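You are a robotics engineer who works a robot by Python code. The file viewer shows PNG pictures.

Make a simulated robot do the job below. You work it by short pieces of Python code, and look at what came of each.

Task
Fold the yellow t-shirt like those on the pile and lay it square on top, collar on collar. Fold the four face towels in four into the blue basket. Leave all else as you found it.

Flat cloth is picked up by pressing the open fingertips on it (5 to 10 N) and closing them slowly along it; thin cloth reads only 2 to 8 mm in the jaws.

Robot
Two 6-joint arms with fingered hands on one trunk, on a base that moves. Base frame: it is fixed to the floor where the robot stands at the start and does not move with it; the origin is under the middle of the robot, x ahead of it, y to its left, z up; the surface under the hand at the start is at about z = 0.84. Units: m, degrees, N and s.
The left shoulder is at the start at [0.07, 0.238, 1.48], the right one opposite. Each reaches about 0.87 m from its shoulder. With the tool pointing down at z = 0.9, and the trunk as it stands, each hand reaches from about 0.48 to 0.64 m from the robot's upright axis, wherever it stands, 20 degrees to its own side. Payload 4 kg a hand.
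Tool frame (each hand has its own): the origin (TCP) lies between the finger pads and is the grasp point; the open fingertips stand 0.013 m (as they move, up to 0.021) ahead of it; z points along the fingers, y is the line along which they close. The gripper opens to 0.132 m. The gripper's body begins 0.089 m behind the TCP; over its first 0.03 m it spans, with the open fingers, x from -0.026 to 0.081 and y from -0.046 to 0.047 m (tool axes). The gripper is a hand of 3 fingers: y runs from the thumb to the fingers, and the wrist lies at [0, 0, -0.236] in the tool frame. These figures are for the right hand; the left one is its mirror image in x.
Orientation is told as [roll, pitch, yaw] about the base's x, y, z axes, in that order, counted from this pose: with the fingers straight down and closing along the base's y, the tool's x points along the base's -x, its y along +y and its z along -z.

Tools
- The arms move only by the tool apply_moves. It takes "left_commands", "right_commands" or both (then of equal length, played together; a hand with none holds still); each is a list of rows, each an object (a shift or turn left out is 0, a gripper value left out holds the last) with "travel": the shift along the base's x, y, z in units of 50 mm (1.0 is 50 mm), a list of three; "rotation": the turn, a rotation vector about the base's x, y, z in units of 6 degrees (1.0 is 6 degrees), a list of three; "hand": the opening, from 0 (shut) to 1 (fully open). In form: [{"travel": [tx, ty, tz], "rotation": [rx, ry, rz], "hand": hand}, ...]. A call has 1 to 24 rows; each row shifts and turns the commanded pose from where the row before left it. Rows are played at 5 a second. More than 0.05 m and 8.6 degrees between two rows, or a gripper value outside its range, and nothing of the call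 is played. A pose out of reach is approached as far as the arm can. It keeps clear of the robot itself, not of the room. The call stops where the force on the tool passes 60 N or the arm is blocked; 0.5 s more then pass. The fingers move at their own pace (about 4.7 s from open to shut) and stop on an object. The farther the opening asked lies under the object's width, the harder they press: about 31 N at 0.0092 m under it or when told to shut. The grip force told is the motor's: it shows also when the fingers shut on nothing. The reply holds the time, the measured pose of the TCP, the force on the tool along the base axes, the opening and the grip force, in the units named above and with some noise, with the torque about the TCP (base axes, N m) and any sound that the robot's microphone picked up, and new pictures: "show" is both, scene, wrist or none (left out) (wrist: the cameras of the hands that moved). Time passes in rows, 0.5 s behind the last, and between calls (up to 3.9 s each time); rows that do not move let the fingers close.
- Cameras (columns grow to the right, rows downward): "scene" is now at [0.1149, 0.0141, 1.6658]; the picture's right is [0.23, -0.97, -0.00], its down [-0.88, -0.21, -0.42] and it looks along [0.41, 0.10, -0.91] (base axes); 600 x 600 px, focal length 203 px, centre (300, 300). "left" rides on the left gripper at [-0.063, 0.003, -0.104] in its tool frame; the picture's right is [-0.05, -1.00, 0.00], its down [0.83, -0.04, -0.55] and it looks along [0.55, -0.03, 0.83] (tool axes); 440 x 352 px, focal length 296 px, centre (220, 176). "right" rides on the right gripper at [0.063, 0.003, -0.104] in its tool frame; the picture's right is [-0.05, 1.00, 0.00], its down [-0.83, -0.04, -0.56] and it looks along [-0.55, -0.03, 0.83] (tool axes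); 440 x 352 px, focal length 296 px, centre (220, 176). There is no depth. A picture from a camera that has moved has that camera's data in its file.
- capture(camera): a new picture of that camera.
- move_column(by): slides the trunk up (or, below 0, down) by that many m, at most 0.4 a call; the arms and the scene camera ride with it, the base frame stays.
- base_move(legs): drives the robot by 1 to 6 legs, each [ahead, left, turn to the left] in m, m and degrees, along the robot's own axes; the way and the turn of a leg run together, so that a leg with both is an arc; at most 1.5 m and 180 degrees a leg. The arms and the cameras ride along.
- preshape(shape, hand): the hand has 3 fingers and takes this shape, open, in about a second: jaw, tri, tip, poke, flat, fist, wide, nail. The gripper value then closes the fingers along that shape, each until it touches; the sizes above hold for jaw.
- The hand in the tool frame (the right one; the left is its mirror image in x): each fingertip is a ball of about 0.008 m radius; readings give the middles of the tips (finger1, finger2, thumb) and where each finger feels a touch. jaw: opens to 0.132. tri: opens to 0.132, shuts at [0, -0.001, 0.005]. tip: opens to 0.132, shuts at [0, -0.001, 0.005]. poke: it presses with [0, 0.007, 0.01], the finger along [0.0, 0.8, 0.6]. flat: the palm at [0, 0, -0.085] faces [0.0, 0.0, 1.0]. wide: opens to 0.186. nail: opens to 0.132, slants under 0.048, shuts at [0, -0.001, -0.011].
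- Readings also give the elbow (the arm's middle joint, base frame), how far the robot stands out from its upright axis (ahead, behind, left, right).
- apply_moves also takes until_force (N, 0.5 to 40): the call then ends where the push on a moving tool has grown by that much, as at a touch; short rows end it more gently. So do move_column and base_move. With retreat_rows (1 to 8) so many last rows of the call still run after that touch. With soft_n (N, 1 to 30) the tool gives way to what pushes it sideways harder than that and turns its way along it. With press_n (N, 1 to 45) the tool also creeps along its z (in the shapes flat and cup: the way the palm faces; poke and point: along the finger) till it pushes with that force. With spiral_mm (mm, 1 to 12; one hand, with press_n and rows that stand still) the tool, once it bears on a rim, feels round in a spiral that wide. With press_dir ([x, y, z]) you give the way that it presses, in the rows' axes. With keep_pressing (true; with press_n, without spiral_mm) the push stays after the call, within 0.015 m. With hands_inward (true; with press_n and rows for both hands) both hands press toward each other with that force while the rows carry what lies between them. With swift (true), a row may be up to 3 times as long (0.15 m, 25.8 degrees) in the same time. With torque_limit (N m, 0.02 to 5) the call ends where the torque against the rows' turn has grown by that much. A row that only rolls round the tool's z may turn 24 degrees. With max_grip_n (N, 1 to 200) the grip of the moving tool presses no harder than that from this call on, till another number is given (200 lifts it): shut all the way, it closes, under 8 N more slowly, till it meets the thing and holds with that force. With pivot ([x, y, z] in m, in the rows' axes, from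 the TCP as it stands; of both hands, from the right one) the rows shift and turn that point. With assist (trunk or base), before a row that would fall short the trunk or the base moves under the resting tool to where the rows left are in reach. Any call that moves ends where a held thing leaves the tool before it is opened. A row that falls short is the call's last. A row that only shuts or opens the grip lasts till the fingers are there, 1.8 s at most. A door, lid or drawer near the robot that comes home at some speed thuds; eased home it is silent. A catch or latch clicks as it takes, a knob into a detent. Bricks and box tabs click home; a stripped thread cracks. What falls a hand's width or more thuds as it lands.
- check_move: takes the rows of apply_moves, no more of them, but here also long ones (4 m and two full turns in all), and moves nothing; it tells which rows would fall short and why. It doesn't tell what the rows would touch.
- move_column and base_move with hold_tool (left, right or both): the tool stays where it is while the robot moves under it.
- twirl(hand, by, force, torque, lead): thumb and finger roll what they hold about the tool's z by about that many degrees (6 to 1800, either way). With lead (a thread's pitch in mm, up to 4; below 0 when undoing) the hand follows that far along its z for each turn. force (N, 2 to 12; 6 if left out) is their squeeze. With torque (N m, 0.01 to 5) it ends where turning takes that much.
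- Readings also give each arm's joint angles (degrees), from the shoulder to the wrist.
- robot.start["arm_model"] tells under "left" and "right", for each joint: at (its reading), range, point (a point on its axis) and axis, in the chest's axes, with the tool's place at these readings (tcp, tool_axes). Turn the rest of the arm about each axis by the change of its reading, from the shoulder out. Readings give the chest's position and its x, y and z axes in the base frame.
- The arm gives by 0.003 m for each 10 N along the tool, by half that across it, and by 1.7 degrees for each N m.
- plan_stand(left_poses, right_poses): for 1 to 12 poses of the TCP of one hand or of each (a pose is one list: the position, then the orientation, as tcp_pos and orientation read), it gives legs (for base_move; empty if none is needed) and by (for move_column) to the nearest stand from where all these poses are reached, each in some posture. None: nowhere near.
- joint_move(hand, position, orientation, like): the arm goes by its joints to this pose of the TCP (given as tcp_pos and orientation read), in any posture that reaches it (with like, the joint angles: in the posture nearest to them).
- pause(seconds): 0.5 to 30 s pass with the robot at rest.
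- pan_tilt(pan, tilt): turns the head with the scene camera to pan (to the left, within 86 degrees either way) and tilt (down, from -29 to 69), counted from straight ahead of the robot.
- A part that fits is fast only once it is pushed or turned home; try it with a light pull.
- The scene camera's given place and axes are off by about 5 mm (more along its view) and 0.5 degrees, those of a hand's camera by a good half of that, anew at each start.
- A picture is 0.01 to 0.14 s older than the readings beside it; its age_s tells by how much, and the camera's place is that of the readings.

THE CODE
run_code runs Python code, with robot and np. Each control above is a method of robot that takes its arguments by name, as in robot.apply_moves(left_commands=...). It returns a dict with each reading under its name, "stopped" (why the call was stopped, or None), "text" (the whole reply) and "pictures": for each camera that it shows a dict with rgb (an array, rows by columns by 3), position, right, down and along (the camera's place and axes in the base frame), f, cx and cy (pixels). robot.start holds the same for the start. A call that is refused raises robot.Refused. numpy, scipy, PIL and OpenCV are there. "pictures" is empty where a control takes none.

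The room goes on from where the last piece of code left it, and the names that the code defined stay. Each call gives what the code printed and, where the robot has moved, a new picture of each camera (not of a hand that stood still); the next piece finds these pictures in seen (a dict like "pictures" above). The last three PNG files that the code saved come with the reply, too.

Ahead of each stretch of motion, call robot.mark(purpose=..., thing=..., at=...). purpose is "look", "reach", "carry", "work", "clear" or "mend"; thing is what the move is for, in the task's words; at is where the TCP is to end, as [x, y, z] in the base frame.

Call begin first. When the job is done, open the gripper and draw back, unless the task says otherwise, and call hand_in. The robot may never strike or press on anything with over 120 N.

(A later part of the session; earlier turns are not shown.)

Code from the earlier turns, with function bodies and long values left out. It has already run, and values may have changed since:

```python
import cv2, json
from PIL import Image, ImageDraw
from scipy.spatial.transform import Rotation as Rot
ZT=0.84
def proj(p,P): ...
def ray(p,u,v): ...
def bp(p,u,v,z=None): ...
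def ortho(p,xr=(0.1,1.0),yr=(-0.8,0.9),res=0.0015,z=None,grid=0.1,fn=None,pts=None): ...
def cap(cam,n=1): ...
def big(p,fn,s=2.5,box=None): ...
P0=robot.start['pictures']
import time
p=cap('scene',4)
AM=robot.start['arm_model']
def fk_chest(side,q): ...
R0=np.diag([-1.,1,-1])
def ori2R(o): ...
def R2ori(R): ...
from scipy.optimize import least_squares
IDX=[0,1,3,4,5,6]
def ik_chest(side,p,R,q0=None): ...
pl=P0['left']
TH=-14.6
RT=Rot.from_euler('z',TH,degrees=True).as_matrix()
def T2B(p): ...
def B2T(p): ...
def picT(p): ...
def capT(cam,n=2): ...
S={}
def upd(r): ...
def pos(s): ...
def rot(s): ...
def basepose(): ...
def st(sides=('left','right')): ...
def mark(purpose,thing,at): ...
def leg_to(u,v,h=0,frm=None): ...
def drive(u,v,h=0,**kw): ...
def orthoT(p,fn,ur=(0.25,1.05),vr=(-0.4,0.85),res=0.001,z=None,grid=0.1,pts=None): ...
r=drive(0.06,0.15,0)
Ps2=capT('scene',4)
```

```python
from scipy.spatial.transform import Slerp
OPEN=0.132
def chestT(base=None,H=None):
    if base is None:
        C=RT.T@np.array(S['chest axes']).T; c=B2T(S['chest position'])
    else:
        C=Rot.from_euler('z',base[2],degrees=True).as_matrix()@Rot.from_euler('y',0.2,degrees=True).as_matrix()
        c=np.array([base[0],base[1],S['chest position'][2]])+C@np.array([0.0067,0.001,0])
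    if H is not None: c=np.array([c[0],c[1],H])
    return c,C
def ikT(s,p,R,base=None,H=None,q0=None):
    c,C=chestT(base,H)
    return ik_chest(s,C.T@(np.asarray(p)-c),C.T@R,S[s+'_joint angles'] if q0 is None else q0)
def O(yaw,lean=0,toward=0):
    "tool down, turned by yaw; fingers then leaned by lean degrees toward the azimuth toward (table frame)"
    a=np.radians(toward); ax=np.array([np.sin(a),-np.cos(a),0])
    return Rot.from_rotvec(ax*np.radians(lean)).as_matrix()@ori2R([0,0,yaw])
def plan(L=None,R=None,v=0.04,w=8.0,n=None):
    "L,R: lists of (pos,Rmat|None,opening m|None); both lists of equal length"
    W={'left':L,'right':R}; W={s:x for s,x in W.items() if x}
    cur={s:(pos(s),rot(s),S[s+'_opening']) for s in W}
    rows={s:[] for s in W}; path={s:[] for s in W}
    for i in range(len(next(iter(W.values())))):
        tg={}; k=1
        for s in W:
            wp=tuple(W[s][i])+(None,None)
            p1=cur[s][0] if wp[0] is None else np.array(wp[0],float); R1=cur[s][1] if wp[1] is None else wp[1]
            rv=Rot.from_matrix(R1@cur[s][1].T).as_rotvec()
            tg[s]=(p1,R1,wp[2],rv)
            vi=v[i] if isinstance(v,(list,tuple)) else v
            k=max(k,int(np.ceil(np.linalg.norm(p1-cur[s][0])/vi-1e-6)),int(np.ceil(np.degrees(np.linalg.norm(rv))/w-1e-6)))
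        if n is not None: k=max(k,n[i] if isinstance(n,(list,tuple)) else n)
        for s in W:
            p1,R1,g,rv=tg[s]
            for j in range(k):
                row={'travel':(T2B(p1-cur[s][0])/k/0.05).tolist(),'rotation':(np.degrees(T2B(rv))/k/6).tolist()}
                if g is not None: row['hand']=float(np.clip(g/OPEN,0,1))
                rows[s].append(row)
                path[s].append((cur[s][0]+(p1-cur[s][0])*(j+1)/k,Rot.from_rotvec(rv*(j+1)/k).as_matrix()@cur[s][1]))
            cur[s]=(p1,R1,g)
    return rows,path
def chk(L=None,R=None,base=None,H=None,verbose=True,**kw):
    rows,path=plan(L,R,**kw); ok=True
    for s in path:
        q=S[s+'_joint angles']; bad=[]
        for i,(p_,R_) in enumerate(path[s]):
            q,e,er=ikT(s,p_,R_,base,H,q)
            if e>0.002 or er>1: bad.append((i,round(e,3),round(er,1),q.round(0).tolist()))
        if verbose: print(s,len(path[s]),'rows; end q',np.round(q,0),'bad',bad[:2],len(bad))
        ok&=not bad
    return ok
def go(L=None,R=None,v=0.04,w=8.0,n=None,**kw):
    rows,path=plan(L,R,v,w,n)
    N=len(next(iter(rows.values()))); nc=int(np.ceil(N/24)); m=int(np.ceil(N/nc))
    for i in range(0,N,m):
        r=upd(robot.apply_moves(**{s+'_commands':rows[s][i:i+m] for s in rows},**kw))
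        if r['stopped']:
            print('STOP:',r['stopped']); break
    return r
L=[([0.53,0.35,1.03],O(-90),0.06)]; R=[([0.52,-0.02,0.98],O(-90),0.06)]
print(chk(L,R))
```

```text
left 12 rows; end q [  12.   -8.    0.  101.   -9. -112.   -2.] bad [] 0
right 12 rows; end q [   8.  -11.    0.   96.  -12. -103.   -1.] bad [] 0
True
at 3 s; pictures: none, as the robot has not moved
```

```python
mark('reach','yellow t-shirt',[0.53,0.35,1.03])
r=go(L,R); st()
Pl1=capT('left',3); Pr1=capT('right',3); Ps3=capT('scene',4)
big(Pl1,'s1.png',2.6)
orthoT(Pl1,'o1.png',ur=(0.28,0.85),vr=(0.25,0.9),res=0.0006,z=0.875,grid=0.05)
orthoT(Ps3,'o0.png',res=0.0011)
print(r['text'])
```

```text
left pos [0.5415 0.3512 1.0356] ori [  0.    0.  -74.9] F [ 0.2 -0.   0.2] open 0.0591 grip 0.1 q [13.8, -7.5, 0.0, 99.2, -7.9, -112.7, 13.6]
right pos [ 0.5305 -0.0314  0.9968] ori [ -0.1  -0.1 -69.8] F [ 0.1  0.  -0.2] open 0.0596 grip 0.1 q [9.9, -9.9, 0.0, 96.6, -10.2, -106.3, -21.2]
t 6.6 base [0.063 0.15  0.1  ] H 1.4793 stopped: None
time_s: 6.6
left_tcp_pos: [0.6126, 0.2034, 1.0356]
left_orientation: [0.0, 0.0, -89.5]
left_ft_force: [0.2, -0.1, 0.2]
left_moment: [0.01, 0.02, 0.0]
left_opening: 0.0591
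left_gripper_force: 0.1
left_shape: jaw
left_fingertips: [[-0.0118, 0.0371, 0.0052], [0.0124, 0.0365, 0.0049], [0.0002, -0.0384, 0.0041]]
left_joint angles: [13.8, -7.5, 0.0, 99.2, -7.9, -112.7, 13.6]
left_elbow: [0.316, 0.277, 1.178]
right_tcp_pos: [0.5055, -0.1641, 0.9968]
right_orientation: [-0.1, -0.1, -84.4]
right_ft_force: [0.1, 0.0, -0.2]
right_moment: [0.0, 0.01, 0.0]
right_opening: 0.0596
right_gripper_force: 0.1
right_shape: jaw
right_fingertips: [[0.0119, 0.0369, 0.005], [-0.0118, 0.0369, 0.0047], [0.0001, -0.039, 0.0043]]
right_joint angles: [9.9, -9.9, 0.0, 96.6, -10.2, -106.3, -21.2]
right_elbow: [0.202, -0.085, 1.174]
right hand out of reach, approached as far as the arm can: row 10 (row 10: the arm would meet the robot's body; short by 0.006 m and 5.0 degrees)
left joints allow a turn about the tool's z of: [180.0, -150.0]
right joints allow a turn about the tool's z of: [190.0, -150.0]
trunk travel left (down, up): [-0.925, 0.015]
robot x, y, heading: [0.0992, 0.1293, -14.5]
stands out: [0.55, 0.26, 0.3, 0.3]
chest position: [0.1019, 0.1298, 1.4793]
chest axes: [[0.9685, -0.2488, -0.0024], [0.2488, 0.9685, 0.0], [0.0023, -0.0006, 1.0]]
head pan, tilt: [0.0, 27.9]
at 7 s; pictures: scene, right, left, s1.png, o1.png, o0.png
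```

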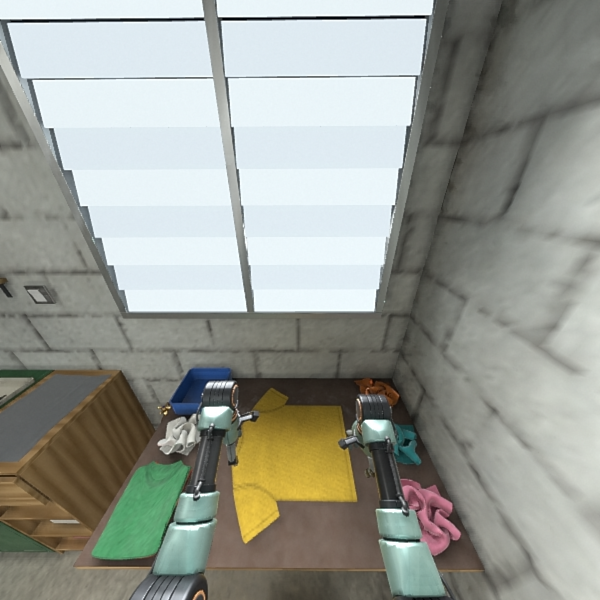

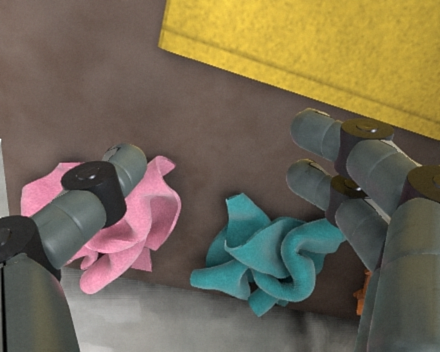

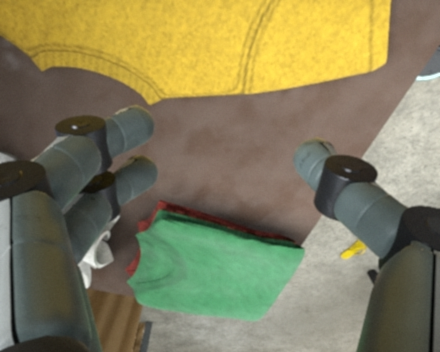

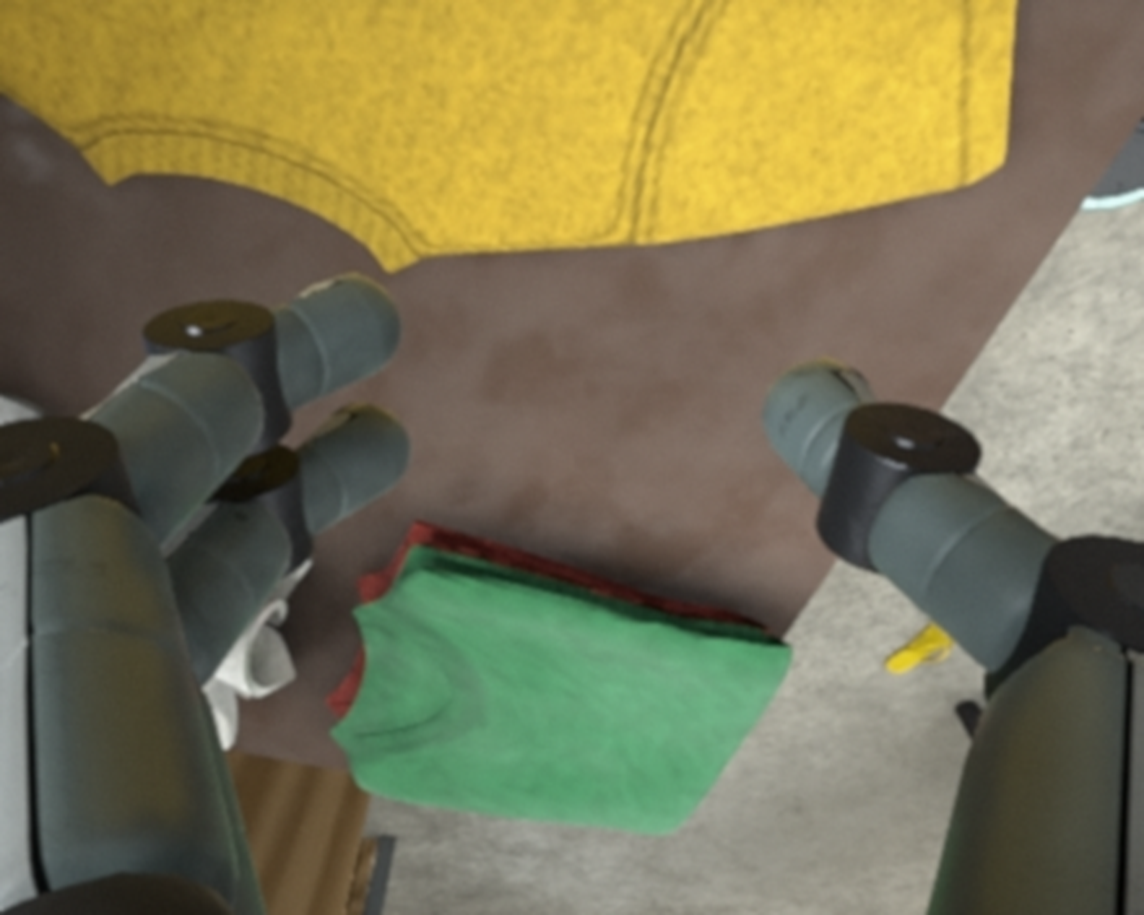

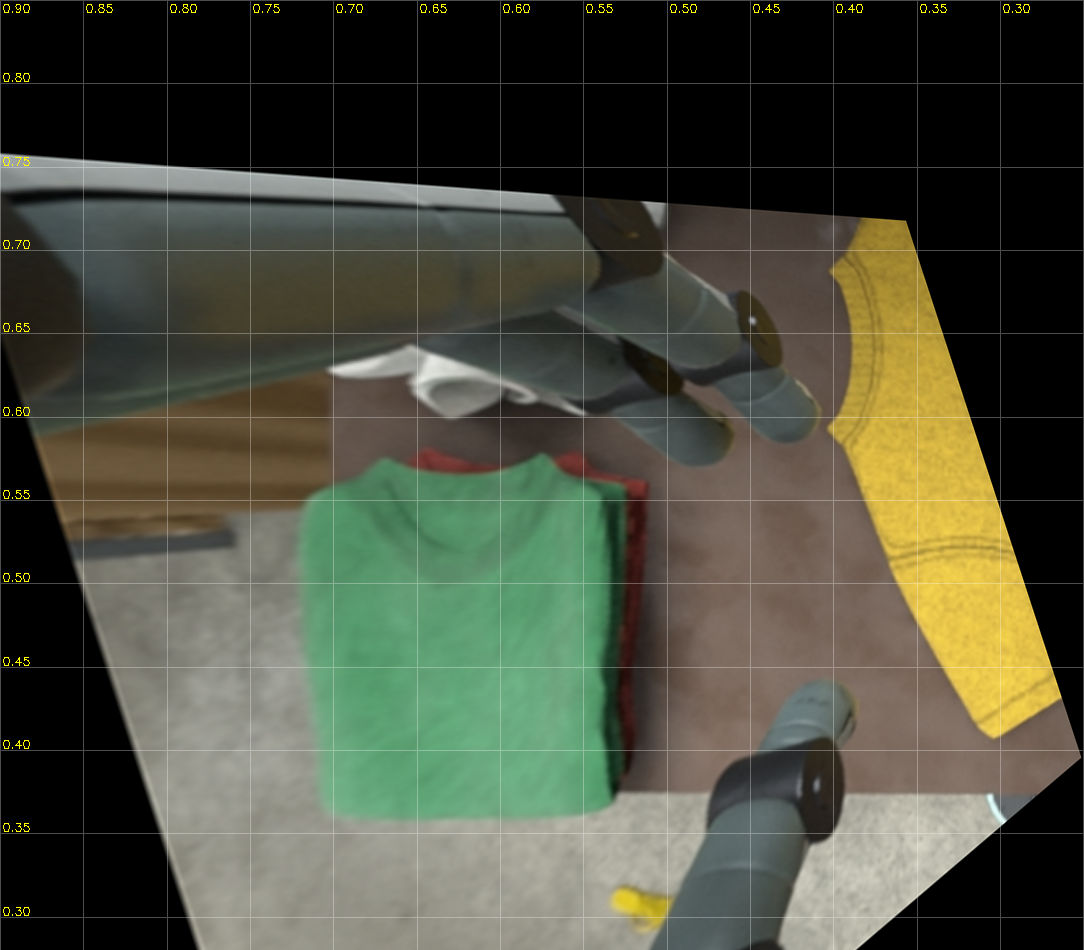

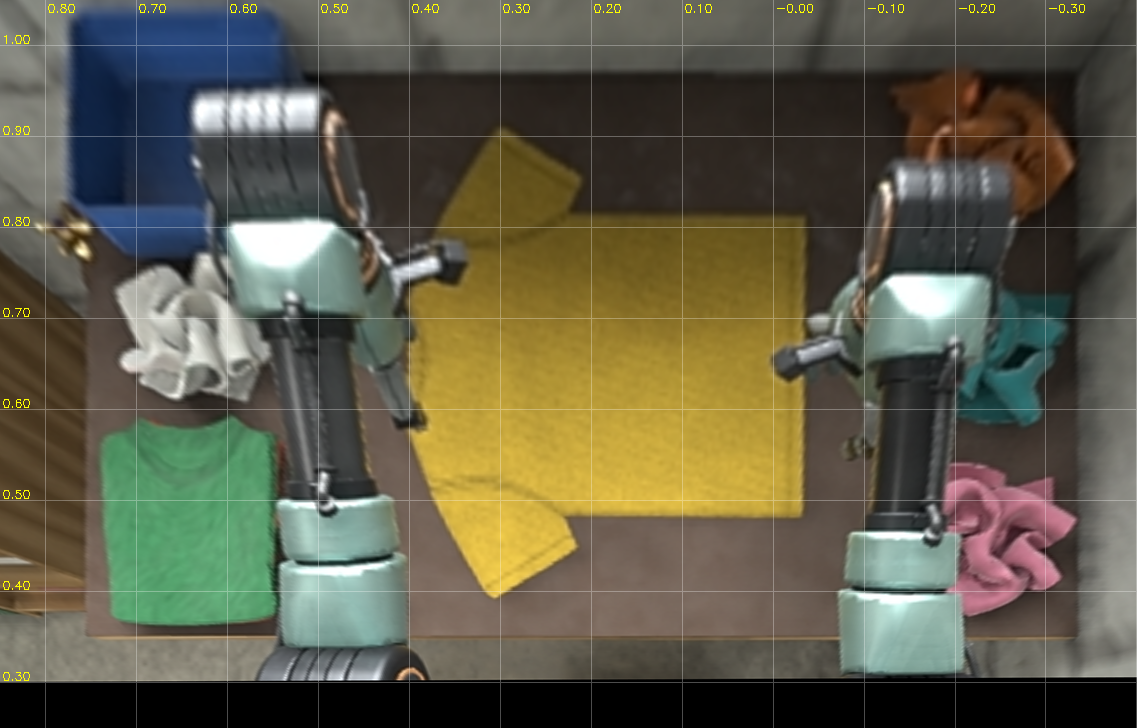

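```python
def rcheck(L=None,R=None,v=1.0,w=180):
    rows,path=plan(L,R,v,w)
    return robot.check_move(**{s+'_commands':rows[s] for s in rows})
t0=time.time()
c=rcheck(R=[([0.50,-0.02,0.85],O(-90))]); print(c, time.time()-t0)
c=rcheck(L=[([0.41,0.30,0.85],O(-90))]); print(c['text'])
c=rcheck(L=[([0.5,0.35,0.9],O(-90)),([0.45,0.40,0.85],O(-90)),([0.35,0.40,0.85],O(-90))]); print(c['text'])
```

```text
{'stopped': None, 'text': 'every row is in reach\nright fingertips at the last pose, as now bent (base frame): [[0.518, -0.143, 0.846], [0.512, -0.166, 0.846], [0.441, -0.136, 0.846]]', 'every row is in reach': '', 'right fingertips at the last pose, as now bent (base frame)': [[0.518, -0.143, 0.846], [0.512, -0.166, 0.846], [0.441, -0.136, 0.846]], 'pictures': {}} 0.04894208908081055
left hand would fall short: row 1 (row 1: the arm would meet the robot's body; short by 0.176 m and 11.0 degrees; no clear posture reaches the last pose from here; it does with the base -0.071 m ahead and -0.071 to the left; it does with the tool turned by [-13.0, -8.0, 0.0] degrees about the base axes; with assist the robot looks for a place from which the rows are in reach)
left fingertips at the last pose, as now bent (base frame): [[0.505, 0.166, 0.845], [0.511, 0.189, 0.845], [0.436, 0.197, 0.846]]
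every row is in reach
left fingertips at the last pose, as now bent (base frame): [[0.472, 0.278, 0.845], [0.478, 0.301, 0.845], [0.403, 0.309, 0.846]]
at 7 s; pictures: scene
```

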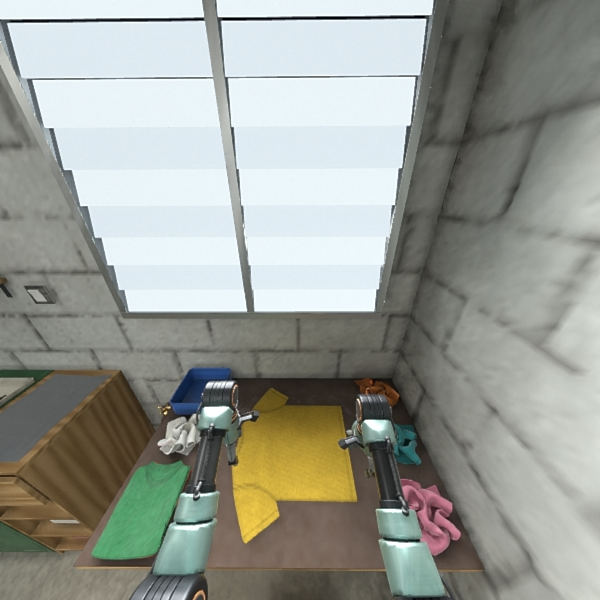

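```python
def fkT(s,q,base=None,H=None):
    c,C=chestT(base,H); p_,R_,pts=fk_chest(s,q)
    return c+C@p_, C@R_, c+pts@C.T
def okq(s,qs):
    W=[fkT(s,q)[:2] for q in qs]
    c=rcheck(**{('L' if s=='left' else 'R'):W})
    return c['text'].startswith('every'),c['text']
for q1 in [-20,-10,0,5,10,15,20,25,30,35,40,50,60,70]:
    out=[]
    for q4 in ([90,110] if q1<10 else [50,80] if q1<45 else [20,40]):
        q6=-(q1+q4) if q1+q4<112 else -110
        last=None
        for q2 in np.arange(2,-23.5,-1):
            ok,t=okq('left',[[15,2,0,90,0,-105,0],[q1,2,0,q4,0,q6,0],[q1,q2,0,q4,0,q6,0]])
            if not ok: break
            last=q2
        out.append((q4,last,t[25:90] if not ok else ''))
    print(q1,out)
```

```text
-20 [(90, np.float64(-9.0), "t: row 3 (row 3: the arm would meet the robot's body; short by 0."), (110, np.float64(-9.0), "t: row 3 (row 3: the arm would meet the robot's body; short by 0.")]
-10 [(90, np.float64(-10.0), "t: row 3 (row 3: the arm would meet the robot's body; short by 0."), (110, np.float64(-10.0), "t: row 3 (row 3: the arm would meet the robot's body; short by 0.")]
0 [(90, np.float64(-10.0), "t: row 3 (row 3: the arm would meet the robot's body; short by 0."), (110, np.float64(-10.0), "t: row 3 (row 3: the arm would meet the robot's body; short by 0.")]
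5 [(90, np.float64(-10.0), "t: row 3 (row 3: the arm would meet the robot's body; short by 0."), (110, np.float64(-10.0), "t: row 3 (row 3: the arm would meet the robot's body; short by 0.")]
10 [(50, np.float64(-10.0), "t: row 3 (row 3: the arm would meet the robot's body; short by 0."), (80, np.float64(-10.0), "t: row 3 (row 3: the arm would meet the robot's body; short by 0.")]
15 [(50, np.float64(-9.0), "t: row 3 (row 3: the arm would meet the robot's body; short by 0."), (80, np.float64(-9.0), "t: row 3 (row 3: the arm would meet the robot's body; short by 0.")]
20 [(50, np.float64(-10.0), "t: row 3 (row 3: the arm would meet the robot's body; short by 0."), (80, np.float64(-10.0), "t: row 3 (row 3: the arm would meet the robot's body; short by 0.")]
25 [(50, np.float64(-11.0), "t: row 3 (row 3: the arm would meet the robot's body; short by 0."), (80, np.float64(-11.0), "t: row 3 (row 3: the arm would meet the robot's body; short by 0.")]
30 [(50, np.float64(-13.0), "t: row 3 (row 3: the arm would meet the robot's body; short by 0."), (80, np.float64(-13.0), "t: row 3 (row 3: the arm would meet the robot's body; short by 0.")]
35 [(50, np.float64(-14.0), "t: row 3 (row 3: the arm would meet the robot's body; short by 0."), (80, np.float64(-14.0), "t: row 3 (row 3: the arm would meet the robot's body; short by 0.")]
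40 [(50, np.float64(-16.0), "t: row 3 (row 3: the arm would meet the robot's body; short by 0."), (80, np.float64(-16.0), "t: row 3 (row 3: the arm would meet the robot's body; short by 0.")]
50 [(20, np.float64(-18.0), "t: row 3 (row 3: the arm would meet the robot's body; short by 0."), (40, np.float64(-18.0), "t: row 3 (row 3: the arm would meet the robot's body; short by 0.")]
60 [(20, np.float64(-20.0), "t: row 3 (row 3: the arm would meet the robot's body; short by 0."), (40, np.float64(-20.0), "t: row 3 (row 3: the arm would meet the robot's body; short by 0.")]
70 [(20, np.float64(-21.0), "t: row 3 (row 3: the arm would meet the robot's body; short by 0."), (40, None, 't: row 2 (row 2: joint 5 at its end (1 is at the shoulder); short')]
at 7 s; pictures: scene
```

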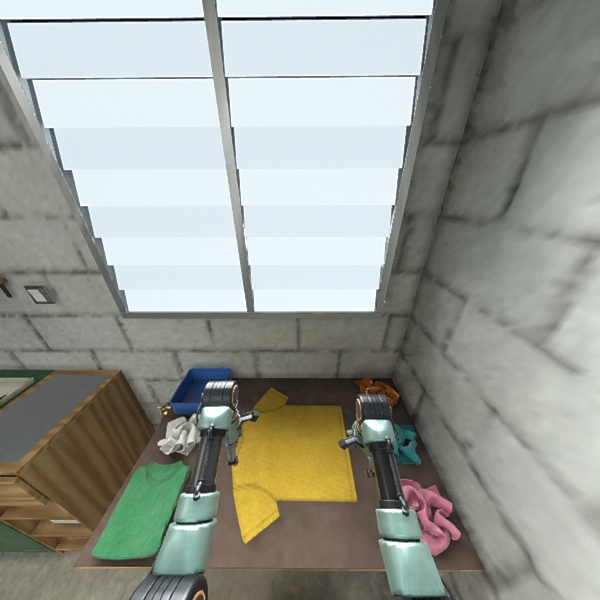

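```python
def Ry(a): c,s=np.cos(a),np.sin(a); return np.array([[c,0,s],[0,1,0],[-s,0,c]])
def Rx(a): c,s=np.cos(a),np.sin(a); return np.array([[1,0,0],[0,c,-s],[0,s,c]])
def Rz(a): c,s=np.cos(a),np.sin(a); return np.array([[c,-s,0],[s,c,0],[0,0,1]])
KM={}
for s in ('left','right'):
    p_,R_,pts=fk_chest(s,[0]*7); print(s,p_.round(4),R_.round(2).tolist(),pts.round(4).tolist())
    KM[s]=dict(S=pts[1],E=pts[3]-pts[1],F=pts[5]-pts[3],R0=R_,Lw=np.linalg.norm(p_-pts[5]))
def q2min(q1): return np.interp(q1,[-20,20,25,30,40,50,60,70],[-8.8,-9.3,-10.8,-12.6,-15.6,-17.8,-19.8,-20.8])
def fik(s,p,R):
    "chest frame; returns q, margin (deg, <0 unreachable), elbow"
    k=KM[s]; sg=1 if s=='left' else -1
    w=p-R[:,2]*k['Lw']-k['S']; d=np.linalg.norm(w)
    E=k['E'][[0,2]];F=k['F'][[0,2]]; e=np.hypot(*E); f=np.hypot(*F)
    c=(d*d-e*e-f*f)/(2*e*f)
    if c>1: return None,-10-(d-e-f)*500,None
    q4=np.arccos(max(c,-1))+np.arctan2(E[0],-E[1])-np.arctan2(F[0],-F[1])
    wl=k['E']+Ry(-q4)@k['F']
    sn=sg*w[1]/(-wl[2])
    if abs(sn)>1: return None,-50,None
    q2=np.arcsin(sn); w2=Rx(sg*q2)@wl
    q1=np.arctan2(w[0],-w[2])-np.arctan2(w2[0],-w2[2])
    Ru=Ry(-q1)@Rx(sg*q2); Rf=Ru@Ry(-q4)
    M=Rf.T@R@k['R0'].T   # = Rz(sg q5) Ry(-q6) Rz(sg q7)
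    b=np.arccos(np.clip(M[2,2],-1,1)); a=np.arctan2(M[1,2],M[0,2]); g=np.arctan2(M[2,1],-M[2,0])
    q=np.degrees([q1,q2,0,q4,sg*a,-b,sg*g])
    m=min(q[1]-q2min(q[0]),(q[3]-12)/3,(143-q[3]),q[5]+115,172-abs(q[6]),164-abs(q[4]),q[0]+65)
    return q,m,k['S']+Ru@k['E']
def fikT(s,p,R,base=None,H=None):
    c,C=chestT(base,H); q,m,e=fik(s,C.T@(np.asarray(p,float)-c),C.T@R)
    return q,m,(None if e is None else c+C@e)
for s in ('left','right'): print(fikT(s,pos(s),rot(s)),S[s+'_joint angles'])
def stand_search(poses,us,vs,Hs,hs=(0,),top=6):
    out=[]
    for u in us:
        for v in vs:
            for H in Hs:
                for h in hs:
                    c,C=chestT((u,v,h),H)
                    m=min(fik(s,C.T@(np.asarray(p_,float)-c),C.T@R_)[1] for s,p_,R_ in poses)
                    out.append((round(float(m),1),round(float(u),3),round(float(v),3),round(float(H),3),h))
    out.sort(reverse=True); return out[:top]
for ln in (0,10,20):
    poses=[('left',[0.425,0.297,0.853],O(-90)),('left',[0.56,0.297,0.98],O(-90,ln/2,0)),('left',[0.69,0.297,0.865],O(-90,ln,0)),
       ('right',[0.51,-0.015,0.853],O(-90)),('right',[0.56,-0.015,0.9],O(-90)),('right',[0.61,-0.015,0.865],O(-90))]
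    print(ln,stand_search(poses,np.arange(-0.02,0.15,0.02),np.arange(0.06,0.17,0.02),np.arange(1.3,1.49,0.03)))
```

```text
left [ 0.0683  0.2376 -0.8717] [[0.0, 1.0, 0.0], [1.0, -0.0, 0.0], [0.0, 0.0, -1.0]] [[0.0659, 0.1679, 0.0006], [0.0659, 0.2377, 0.0006], [0.0662, 0.2377, -0.0955], [0.0967, 0.2377, -0.3198], [0.0671, 0.2376, -0.4209], [0.0677, 0.2376, -0.6354], [0.0678, 0.2376, -0.6904]]
right [ 0.0685 -0.2376 -0.8717] [[-0.0, 1.0, 0.0], [1.0, 0.0, 0.0], [0.0, 0.0, -1.0]] [[0.0659, -0.1679, 0.0006], [0.0659, -0.2377, 0.0006], [0.0661, -0.2376, -0.0956], [0.0967, -0.2377, -0.3199], [0.0671, -0.2376, -0.4209], [0.0677, -0.2376, -0.6354], [0.0679, -0.2376, -0.6904]]
(array([  14.2587091 ,   -7.43203004,    0.        ,   98.18707277,
         -7.74581853, -112.39053445,   13.78608815]), np.float64(1.7962038217247613), array([0.2385534 , 0.34811758, 1.17910992])) [13.8, -7.5, 0.0, 99.2, -7.9, -112.7, 13.6]
(array([  10.47041323,   -9.75496967,    0.        ,   95.56455517,
        -10.17250599, -106.01765022,  -21.03017294]), np.float64(-0.5740895068518252), array([ 0.21937759, -0.03154466,  1.17456412])) [9.9, -9.9, 0.0, 96.6, -10.2, -106.3, -21.2]
0 [(-6.3, 0.12, 0.12, 1.48, 0), (-6.7, 0.12, 0.14, 1.48, 0), (-7.0, 0.1, 0.12, 1.45, 0), (-7.3, 0.14, 0.12, 1.48, 0), (-7.4, 0.08, 0.12, 1.42, 0), (-7.7, 0.06, 0.12, 1.39, 0)]
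10 [(-4.7, 0.08, 0.12, 1.48, 0), (-5.1, 0.06, 0.12, 1.45, 0), (-5.2, -0.02, 0.12, 1.3, 0), (-5.3, 0.04, 0.12, 1.42, 0), (-5.4, 0.08, 0.14, 1.48, 0), (-5.4, 0.02, 0.12, 1.39, 0)]
20 [(-3.0, -0.02, 0.12, 1.39, 0), (-3.1, 0.04, 0.12, 1.48, 0), (-3.4, 0.02, 0.12, 1.45, 0), (-3.5, 0.0, 0.12, 1.42, 0), (-3.9, 0.06, 0.12, 1.48, 0), (-3.9, -0.02, 0.12, 1.36, 0)]
at 7 s; pictures: none, as the robot has not moved
```

```python
def OL(yaw,fwd=0,left=0):
    "fingers leaned forward (+u) and to the left (+v), degrees"
    return O(yaw,np.hypot(fwd,left),np.degrees(np.arctan2(left,fwd)))
for inn in (6,10):
  for ln in (10,20):
    poses=[('left',[0.43,0.305,0.853],OL(-90,0,-inn)),('left',[0.56,0.305,0.98],OL(-90,ln/3,-15)),('left',[0.69,0.305,0.865],OL(-90,ln,-inn)),
       ('right',[0.51,-0.015,0.853],OL(-90,0,inn)),('right',[0.56,-0.015,0.9],OL(-90,0,inn)),('right',[0.61,-0.015,0.865],OL(-90,0,inn))]
    print(inn,ln,stand_search(poses,np.arange(-0.02,0.15,0.02),np.arange(0.06,0.17,0.01),np.arange(1.3,1.49,0.03)))
def outline(p,col,z=ZT,eps=0.004,ur=(0.3,1.0),vr=(-0.35,0.8),res=0.001):
    im=ortho(p,xr=ur,yr=vr,res=res,z=z); m=colmask(im,col)
    m=cv2.morphologyEx(m,cv2.MORPH_OPEN,np.ones((3,3),np.uint8))
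    cs,_=cv2.findContours(m,cv2.RETR_EXTERNAL,cv2.CHAIN_APPROX_NONE); c=max(cs,key=cv2.contourArea)
    a=cv2.approxPolyDP(c,eps/res,True)[:,0]
    return np.stack([ur[1]-a[:,1]*res,vr[1]-a[:,0]*res],1)
def colmask(im,col):
    h=cv2.cvtColor(im,cv2.COLOR_RGB2HSV); H_,S_,V_=h[...,0],h[...,1],h[...,2]
    m={'yellow':(H_>17)&(H_<33)&(S_>130)&(V_>70),'green':(H_>55)&(H_<80)&(S_>90),'teal':(H_>80)&(H_<98)&(S_>110),
       'pink':((H_>158)|(H_<1))&(S_>75)&(V_>70),'orange':(H_>5)&(H_<17)&(S_>140),'white':(S_<40)&(V_>120),'blue':(H_>100)&(H_<120)&(S_>120)}[col]
    return m.astype(np.uint8)*255
print(outline(Ps3,'yellow').round(3).tolist())
print(outline(Pl1,'yellow').round(3).tolist())
print(outline(Pr1,'yellow').round(3).tolist())
print(outline(Ps3,'green',z=0.875).round(3).tolist())
print(outline(Pl1,'green',z=0.875).round(3).tolist())
```

```text
6 10 [(0.5, 0.08, 0.14, 1.48, 0), (0.1, 0.06, 0.14, 1.45, 0), (0.0, 0.1, 0.14, 1.48, 0), (-0.1, 0.08, 0.13, 1.48, 0), (-0.3, 0.06, 0.13, 1.45, 0), (-0.3, 0.04, 0.14, 1.42, 0)]
6 20 [(1.5, 0.04, 0.14, 1.48, 0), (1.2, 0.02, 0.14, 1.45, 0), (1.1, -0.02, 0.13, 1.39, 0), (1.0, 0.06, 0.14, 1.48, 0), (1.0, 0.04, 0.13, 1.48, 0), (1.0, 0.0, 0.14, 1.42, 0)]
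10 10 [(3.3, 0.08, 0.14, 1.48, 0), (3.1, 0.06, 0.14, 1.45, 0), (3.0, 0.1, 0.14, 1.48, 0), (2.8, 0.04, 0.14, 1.42, 0), (2.7, 0.12, 0.14, 1.48, 0), (2.7, 0.08, 0.14, 1.45, 0)]
10 20 [(3.8, 0.02, 0.14, 1.45, 0), (3.7, 0.06, 0.14, 1.48, 0), (3.7, 0.0, 0.14, 1.42, 0), (3.4, 0.04, 0.14, 1.45, 0), (3.3, 0.08, 0.14, 1.48, 0), (3.3, 0.02, 0.14, 1.42, 0)]
[[0.905, 0.305], [0.804, 0.369], [0.793, 0.367], [0.784, 0.338], [0.762, 0.334], [0.738, 0.348], [0.743, 0.38], [0.727, 0.402], [0.709, 0.401], [0.687, 0.39], [0.667, 0.403], [0.64, 0.402], [0.581, 0.383], [0.572, 0.4], [0.476, 0.362], [0.395, 0.311], [0.398, 0.292], [0.441, 0.222], [0.452, 0.216], [0.476, 0.226], [0.484, 0.221], [0.481, -0.019], [0.486, -0.033], [0.623, -0.037], [0.635, -0.026], [0.632, -0.016], [0.646, 0.002], [0.667, -0.003], [0.679, -0.036], [0.795, -0.036], [0.812, -0.03], [0.814, 0.221], [0.822, 0.225], [0.848, 0.212], [0.859, 0.216], [0.906, 0.29]]
[[0.74, 0.396], [0.706, 0.416], [0.651, 0.401], [0.621, 0.405], [0.595, 0.417], [0.576, 0.403], [0.466, 0.358], [0.399, 0.319], [0.388, 0.304], [0.416, 0.26], [0.737, 0.365]]
[[0.754, -0.035], [0.675, 0.062], [0.477, 0.002], [0.477, -0.031], [0.677, -0.035], [0.657, -0.046], [0.661, -0.052], [0.669, -0.044], [0.682, -0.046], [0.689, -0.038], [0.696, -0.042], [0.701, -0.035]]
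[[0.557, 0.538], [0.573, 0.583], [0.561, 0.611], [0.569, 0.673], [0.552, 0.707], [0.524, 0.712], [0.365, 0.698], [0.359, 0.603], [0.364, 0.552], [0.372, 0.531], [0.416, 0.53], [0.419, 0.537], [0.431, 0.537], [0.447, 0.529], [0.467, 0.537], [0.491, 0.532]]
[[0.557, 0.528], [0.56, 0.56], [0.575, 0.574], [0.563, 0.603], [0.564, 0.645], [0.572, 0.669], [0.548, 0.711], [0.53, 0.716], [0.454, 0.711], [0.385, 0.695], [0.379, 0.699], [0.368, 0.692], [0.362, 0.658], [0.371, 0.593], [0.368, 0.536], [0.39, 0.528], [0.429, 0.533]]
at 7 s; pictures: none, as the robot has not moved
```

```python
def margins(L=None,R=None,base=None,H=None,**kw):
    rows,path=plan(L,R,**kw); out={}
    for s in path:
        ms=[fikT(s,p_,R_,base,H)[1] for p_,R_ in path[s]]
        out[s]=(round(float(min(ms)),1),int(np.argmin(ms)),len(ms))
    return out
def tips(s):
    return np.array([pos(s)+rot(s)@np.array(t) for t in S[s+'_fingertips']])
L=[([0.47,0.335,0.94],OL(-85,0,-10),0.03),([0.418,0.305,0.866],OL(-90,2,-13),0.03)]
R=[([0.515,-0.02,0.925],OL(-83,0,7),0.03),([0.507,-0.012,0.866],OL(-90,2,7),0.03)]
print(margins(L,R)); c=rcheck(L,R); print(c['text'])
if c['text'].startswith('every'):
    mark('reach','yellow t-shirt',L[-1][0])
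    r=go(L,R,v=0.035); st(); print(tips('left').round(4),tips('right').round(4))
```

```text
{'left': (2.8, 0, 7), 'right': (0.5, 0, 7)}
every row is in reach
left fingertips at the last pose, as now bent (base frame): [[0.514, 0.168, 0.865], [0.52, 0.191, 0.859], [0.445, 0.199, 0.86]]
right fingertips at the last pose, as now bent (base frame): [[0.527, -0.137, 0.864], [0.521, -0.16, 0.861], [0.45, -0.129, 0.861]]
left pos [0.4175 0.3052 0.8652] ori [  1.8 -12.9 -90.3] F [ 0.1 -0.2  0. ] open 0.0301 grip 0.1 q [-11.3, -5.7, 0.0, 95.0, 7.4, -82.1, -2.5]
right pos [ 0.5072 -0.0123  0.8663] ori [  2.2   6.8 -89.8] F [-0.1  0.3  0.2] open 0.0306 grip 0.0 q [4.1, -6.3, 0.0, 79.9, 0.5, -81.7, 0.4]
t 8.7 base [0.063 0.15  0.1  ] H 1.4794 stopped: None
[[0.4403 0.2923 0.8634]
 [0.4414 0.3157 0.8579]
 [0.3942 0.3043 0.8609]] [[ 5.297e-01  6.000e-04  8.634e-01]
 [ 5.311e-01 -2.250e-02  8.610e-01]
 [ 4.832e-01 -1.150e-02  8.610e-01]]
at 9 s; pictures: scene, right, left
```

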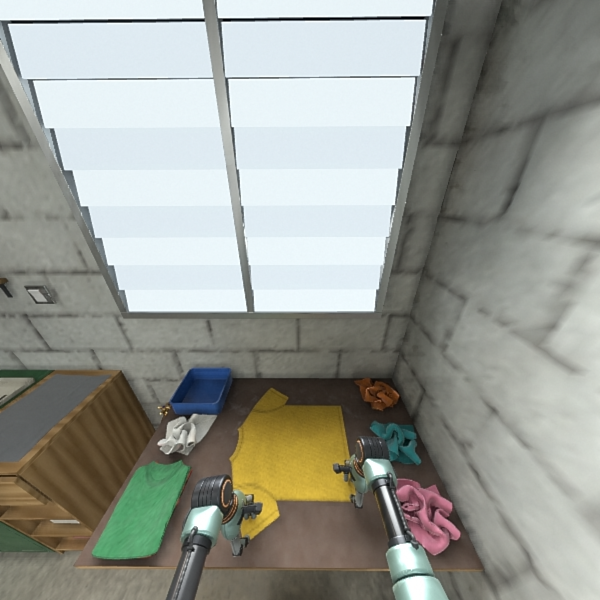

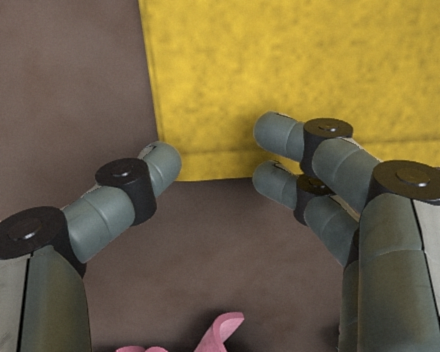

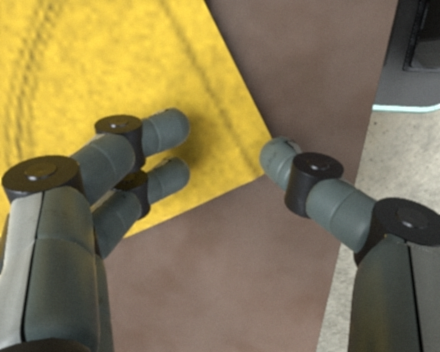

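```python
def still(n,**k): return [dict(k) for i in range(n)]
def press(sides,f=6,n=5,**kw):
    r=upd(robot.apply_moves(**{s+'_commands':still(n,travel=[0,0,0]) for s in sides},press_n=f,**kw)); return r
def close(sides,f=6,keep=1.0,step=0.0045,extra=3,**kw):
    "keep: +1 the fingers stay put, -1 the thumb stays put, 0 both move"
    n=int(np.ceil(max(S[s+'_opening'] for s in sides)/step)); C={}
    for s in sides:
        g=S[s+'_opening']; y=rot(s)[:,1].copy(); y[2]=0; y/=np.linalg.norm(y)
        k=keep[s] if isinstance(keep,dict) else keep
        rows=[{'travel':(T2B(y*k*(g-0.004)/2/n)/0.05).tolist(),'hand':float(max(0,g*(1-(i+1)/n))/OPEN)} for i in range(n)]
        C[s+'_commands']=rows+still(extra,hand=0.0)
    if f: kw['press_n']=f
    return upd(robot.apply_moves(**C,**kw))
BOTH=('left','right')
mark('work','yellow t-shirt',[0.43,0.305,0.853])
r=press(BOTH); st(); print(tips('left').round(4),tips('right').round(4)); print(r['text'][-900:])
```

```text
left pos [0.419  0.3033 0.857 ] ori [  2.  -12.9 -90.3] F [-0.2  0.5  3.6] open 0.0304 grip 0.0 q [-10.8, -5.9, 0.0, 92.9, 7.2, -80.4, -2.6]
right pos [ 0.5071 -0.0112  0.8566] ori [  2.4   6.7 -89.8] F [ 0.2 -0.   2.5] open 0.0308 grip 0.0 q [4.5, -6.3, 0.0, 77.5, 0.5, -79.6, 0.4]
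t 10.2 base [0.063 0.15  0.1  ] H 1.4795 stopped: None
[[0.4418 0.2904 0.8553]
 [0.4414 0.3142 0.8507]
 [0.3956 0.3024 0.8526]] [[ 0.5297  0.0016  0.8537]
 [ 0.5291 -0.0225  0.8509]
 [ 0.4832 -0.0105  0.8513]]
80.4, -2.6]
left_elbow: [0.188, 0.319, 1.161]
right_tcp_pos: [0.4879, -0.1387, 0.8566]
right_orientation: [2.4, 6.7, -104.4]
right_ft_force: [0.2, -0.1, 2.5]
right_mean force: [-0.01, 0.22, 0.61]
right_moment: [-0.07, -0.06, -0.01]
right_opening: 0.0308
right_gripper_force: 0.0
right_shape: jaw
right_fingertips: [[0.0123, 0.0224, 0.0053], [-0.0119, 0.0218, 0.0053], [0.0002, -0.0241, 0.0044]]
right_joint angles: [4.5, -6.3, 0.0, 77.5, 0.5, -79.6, 0.4]
right_elbow: [0.169, -0.097, 1.165]
left joints allow a turn about the tool's z of: [170.0, -170.0]
right joints allow a turn about the tool's z of: [170.0, -170.0]
trunk travel left (down, up): [-0.925, 0.015]
robot x, y, heading: [0.0992, 0.1293, -14.5]
stands out: [0.5, 0.26, 0.3, 0.3]
chest position: [0.1, 0.1305, 1.4795]
chest axes: [[0.9686, -0.2488, -0.001], [0.2488, 0.9686, -0.0001], [0.001, -0.0001, 1.0]]
head pan, tilt: [0.0, 27.9]
at 10 s; pictures: scene, right, left
```

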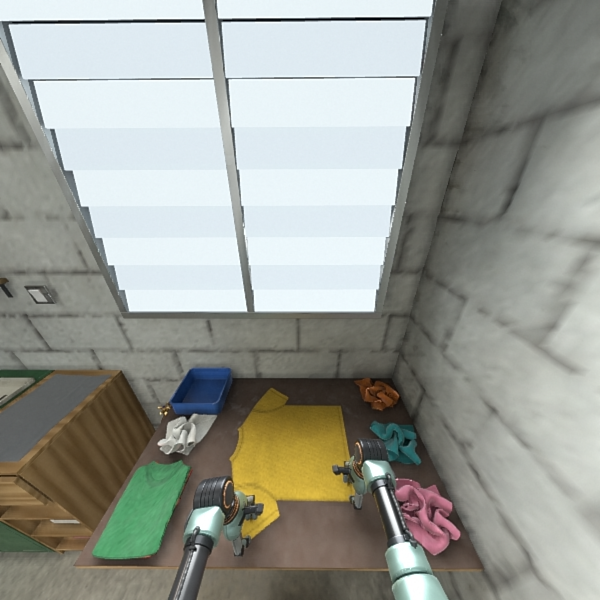

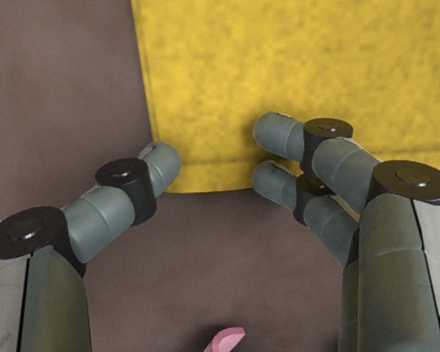

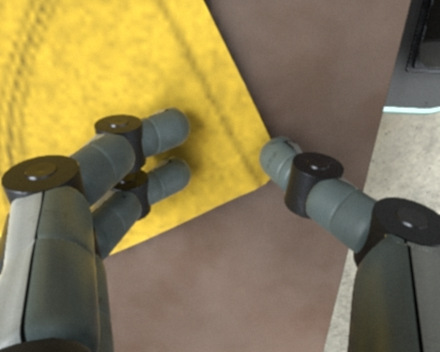

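```python
def close(sides,f=7,keep=1.0,step=0.0045,extra=3,pre=0,**kw):
    "keep: +1 the fingers stay put, -1 the thumb stays put, 0 both move"
    n=int(np.ceil(max(S[s+'_opening'] for s in sides)/step)); C={}
    for s in sides:
        g=S[s+'_opening']; y=rot(s)[:,1].copy(); y[2]=0; y/=np.linalg.norm(y)
        k=keep[s] if isinstance(keep,dict) else keep
        rows=[{'travel':(T2B(y*k*(g-0.004)/2/n)/0.05).tolist(),'hand':float(max(0,g*(1-(i+1)/n))/OPEN)} for i in range(n)]
        C[s+'_commands']=still(pre,travel=[0,0,0])+rows+still(extra,hand=0.0)
    if f: kw['press_n']=f
    return upd(robot.apply_moves(**C,**kw))
r=close(BOTH,pre=4,extra=2); st(); print(tips('left').round(4),tips('right').round(4)); print(r['text'])
```

```text
left pos [0.4297 0.3021 0.8546] ori [  2.  -13.2 -90.3] F [-4.  -0.   8.2] open 0.0087 grip 31.0 q [-8.5, -5.6, 0.0, 90.2, 7.9, -80.0, -2.4]
right pos [ 0.5203 -0.0105  0.8516] ori [  2.3   6.7 -89.8] F [-1.2  0.7  5.3] open 0.0037 grip 31.4 q [7.7, -6.1, 0.0, 72.7, 0.7, -78.1, 0.7]
t 13.0 base [0.063 0.15  0.1  ] H 1.4794 stopped: None
[[0.4361 0.2889 0.8547]
 [0.4367 0.3131 0.8502]
 [0.4259 0.3023 0.8548]] [[ 0.5223  0.0024  0.8519]
 [ 0.5204 -0.0229  0.8501]
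 [ 0.5222 -0.0108  0.8547]]
time_s: 13.0
left_tcp_pos: [0.492, 0.184, 0.8546]
left_orientation: [2.0, -13.2, -104.9]
left_ft_force: [-3.9, 1.0, 8.2]
left_mean force: [-3.67, 0.96, 6.85]
left_moment: [0.1, -0.05, 0.05]
left_opening: 0.0087
left_gripper_force: 31.0
left_shape: jaw
left_fingertips: [[-0.0128, 0.0063, 0.0031], [0.0118, 0.0068, 0.002], [0.0001, -0.0038, -0.0004]]
left_joint angles: [-8.5, -5.6, 0.0, 90.2, 7.9, -80.0, -2.4]
left_elbow: [0.2, 0.318, 1.16]
right_tcp_pos: [0.5009, -0.1413, 0.8516]
right_orientation: [2.3, 6.7, -104.4]
right_ft_force: [-1.0, 1.0, 5.3]
right_mean force: [-1.21, 0.73, 5.71]
right_moment: [-0.11, 0.01, -0.03]
right_opening: 0.0037
right_gripper_force: 31.4
right_shape: jaw
right_fingertips: [[0.0128, 0.002, 0.0013], [-0.0125, 0.0, 0.0], [0.0, 0.002, -0.003]]
right_joint angles: [7.7, -6.1, 0.0, 72.7, 0.7, -78.1, 0.7]
right_elbow: [0.185, -0.102, 1.168]
left joints allow a turn about the tool's z of: [170.0, -170.0]
right joints allow a turn about the tool's z of: [170.0, -170.0]
trunk travel left (down, up): [-0.925, 0.015]
robot x, y, heading: [0.0991, 0.1293, -14.5]
stands out: [0.5, 0.26, 0.3, 0.3]
chest position: [0.0983, 0.1308, 1.4794]
chest axes: [[0.9685, -0.2488, 0.0002], [0.2488, 0.9685, -0.0001], [-0.0002, 0.0001, 1.0]]
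head pan, tilt: [0.0, 27.9]
at 13 s; pictures: scene, right, left
```

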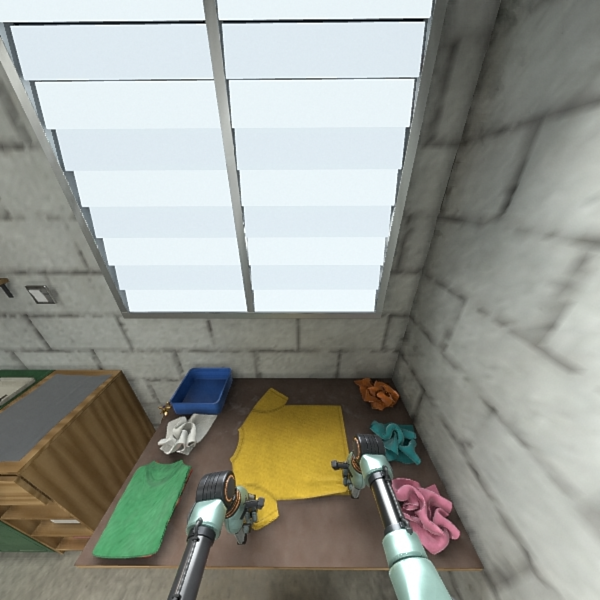

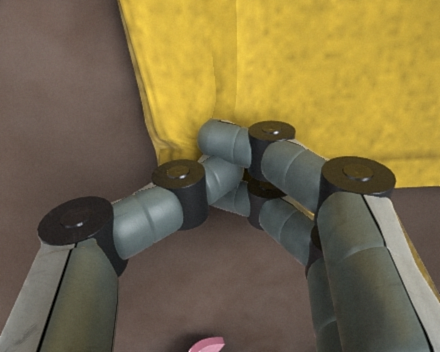

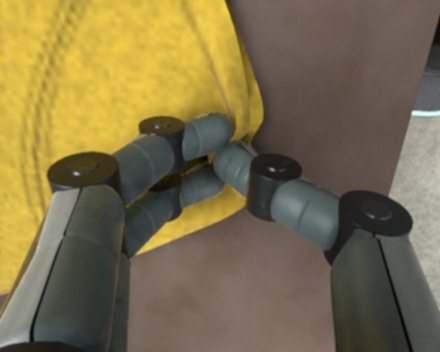

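```python
L=[([0.435,0.303,0.875],OL(-90,2,-13),0),([0.455,0.303,0.925],OL(-90,2,-14),0)]
R=[([0.522,-0.011,0.864],OL(-90,2,7),0),([0.532,-0.011,0.882],OL(-90,2,8),0)]
print(margins(L,R))
mark('work','yellow t-shirt',L[-1][0])
r=go(L,R,v=0.02); st()
def views(sc=True,ur=(0.3,1.0),vr=(-0.2,0.6),res=0.0007,hands=BOTH,n=3,z=None):
    global Ps,Pl,Pr
    if sc: Ps=capT('scene',n); orthoT(Ps,'o0.png',ur=ur,vr=vr,res=res,grid=0.05,z=z)
    if 'left' in hands: Pl=capT('left',2)
    if 'right' in hands: Pr=capT('right',2)
    ims=[{'left':Pl,'right':Pr}[h]['rgb'] for h in hands] if len(hands)==2 else ([Pl['rgb']] if 'left' in hands else [Pr['rgb']] if hands else [])
    if ims:
        im=np.hstack(ims); Image.fromarray(im).resize((im.shape[1]*3//2,im.shape[0]*3//2),Image.LANCZOS).save('w.png')
views()
```

```text
{'left': (3.1, 0, 3), 'right': (3.2, 0, 3)}
STOP: stopped in row 4 (right hand): the held thing left the tool; the commanded pose is now the measured one
left pos [0.4435 0.3024 0.8895] ori [  2.  -13.2 -90.2] F [ 0.1 -0.3  0.1] open 0.0062 grip 31.5 q [-7.6, -6.1, 0.0, 95.9, 7.2, -86.5, -1.5]
right pos [ 0.5261 -0.0109  0.8676] ori [  2.    7.6 -89.8] F [-0.4  0.6  0. ] open 0.0 grip 5.9 q [7.8, -5.7, 0.0, 75.7, 2.0, -81.3, 0.5]
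t 14.0 base [0.064 0.15  0.1  ] H 1.4793 stopped: stopped in row 4 (right hand): the held thing left the tool; the commanded pose is now the measured one
at 15 s; pictures: scene, right, left, o0.png, w.png
```

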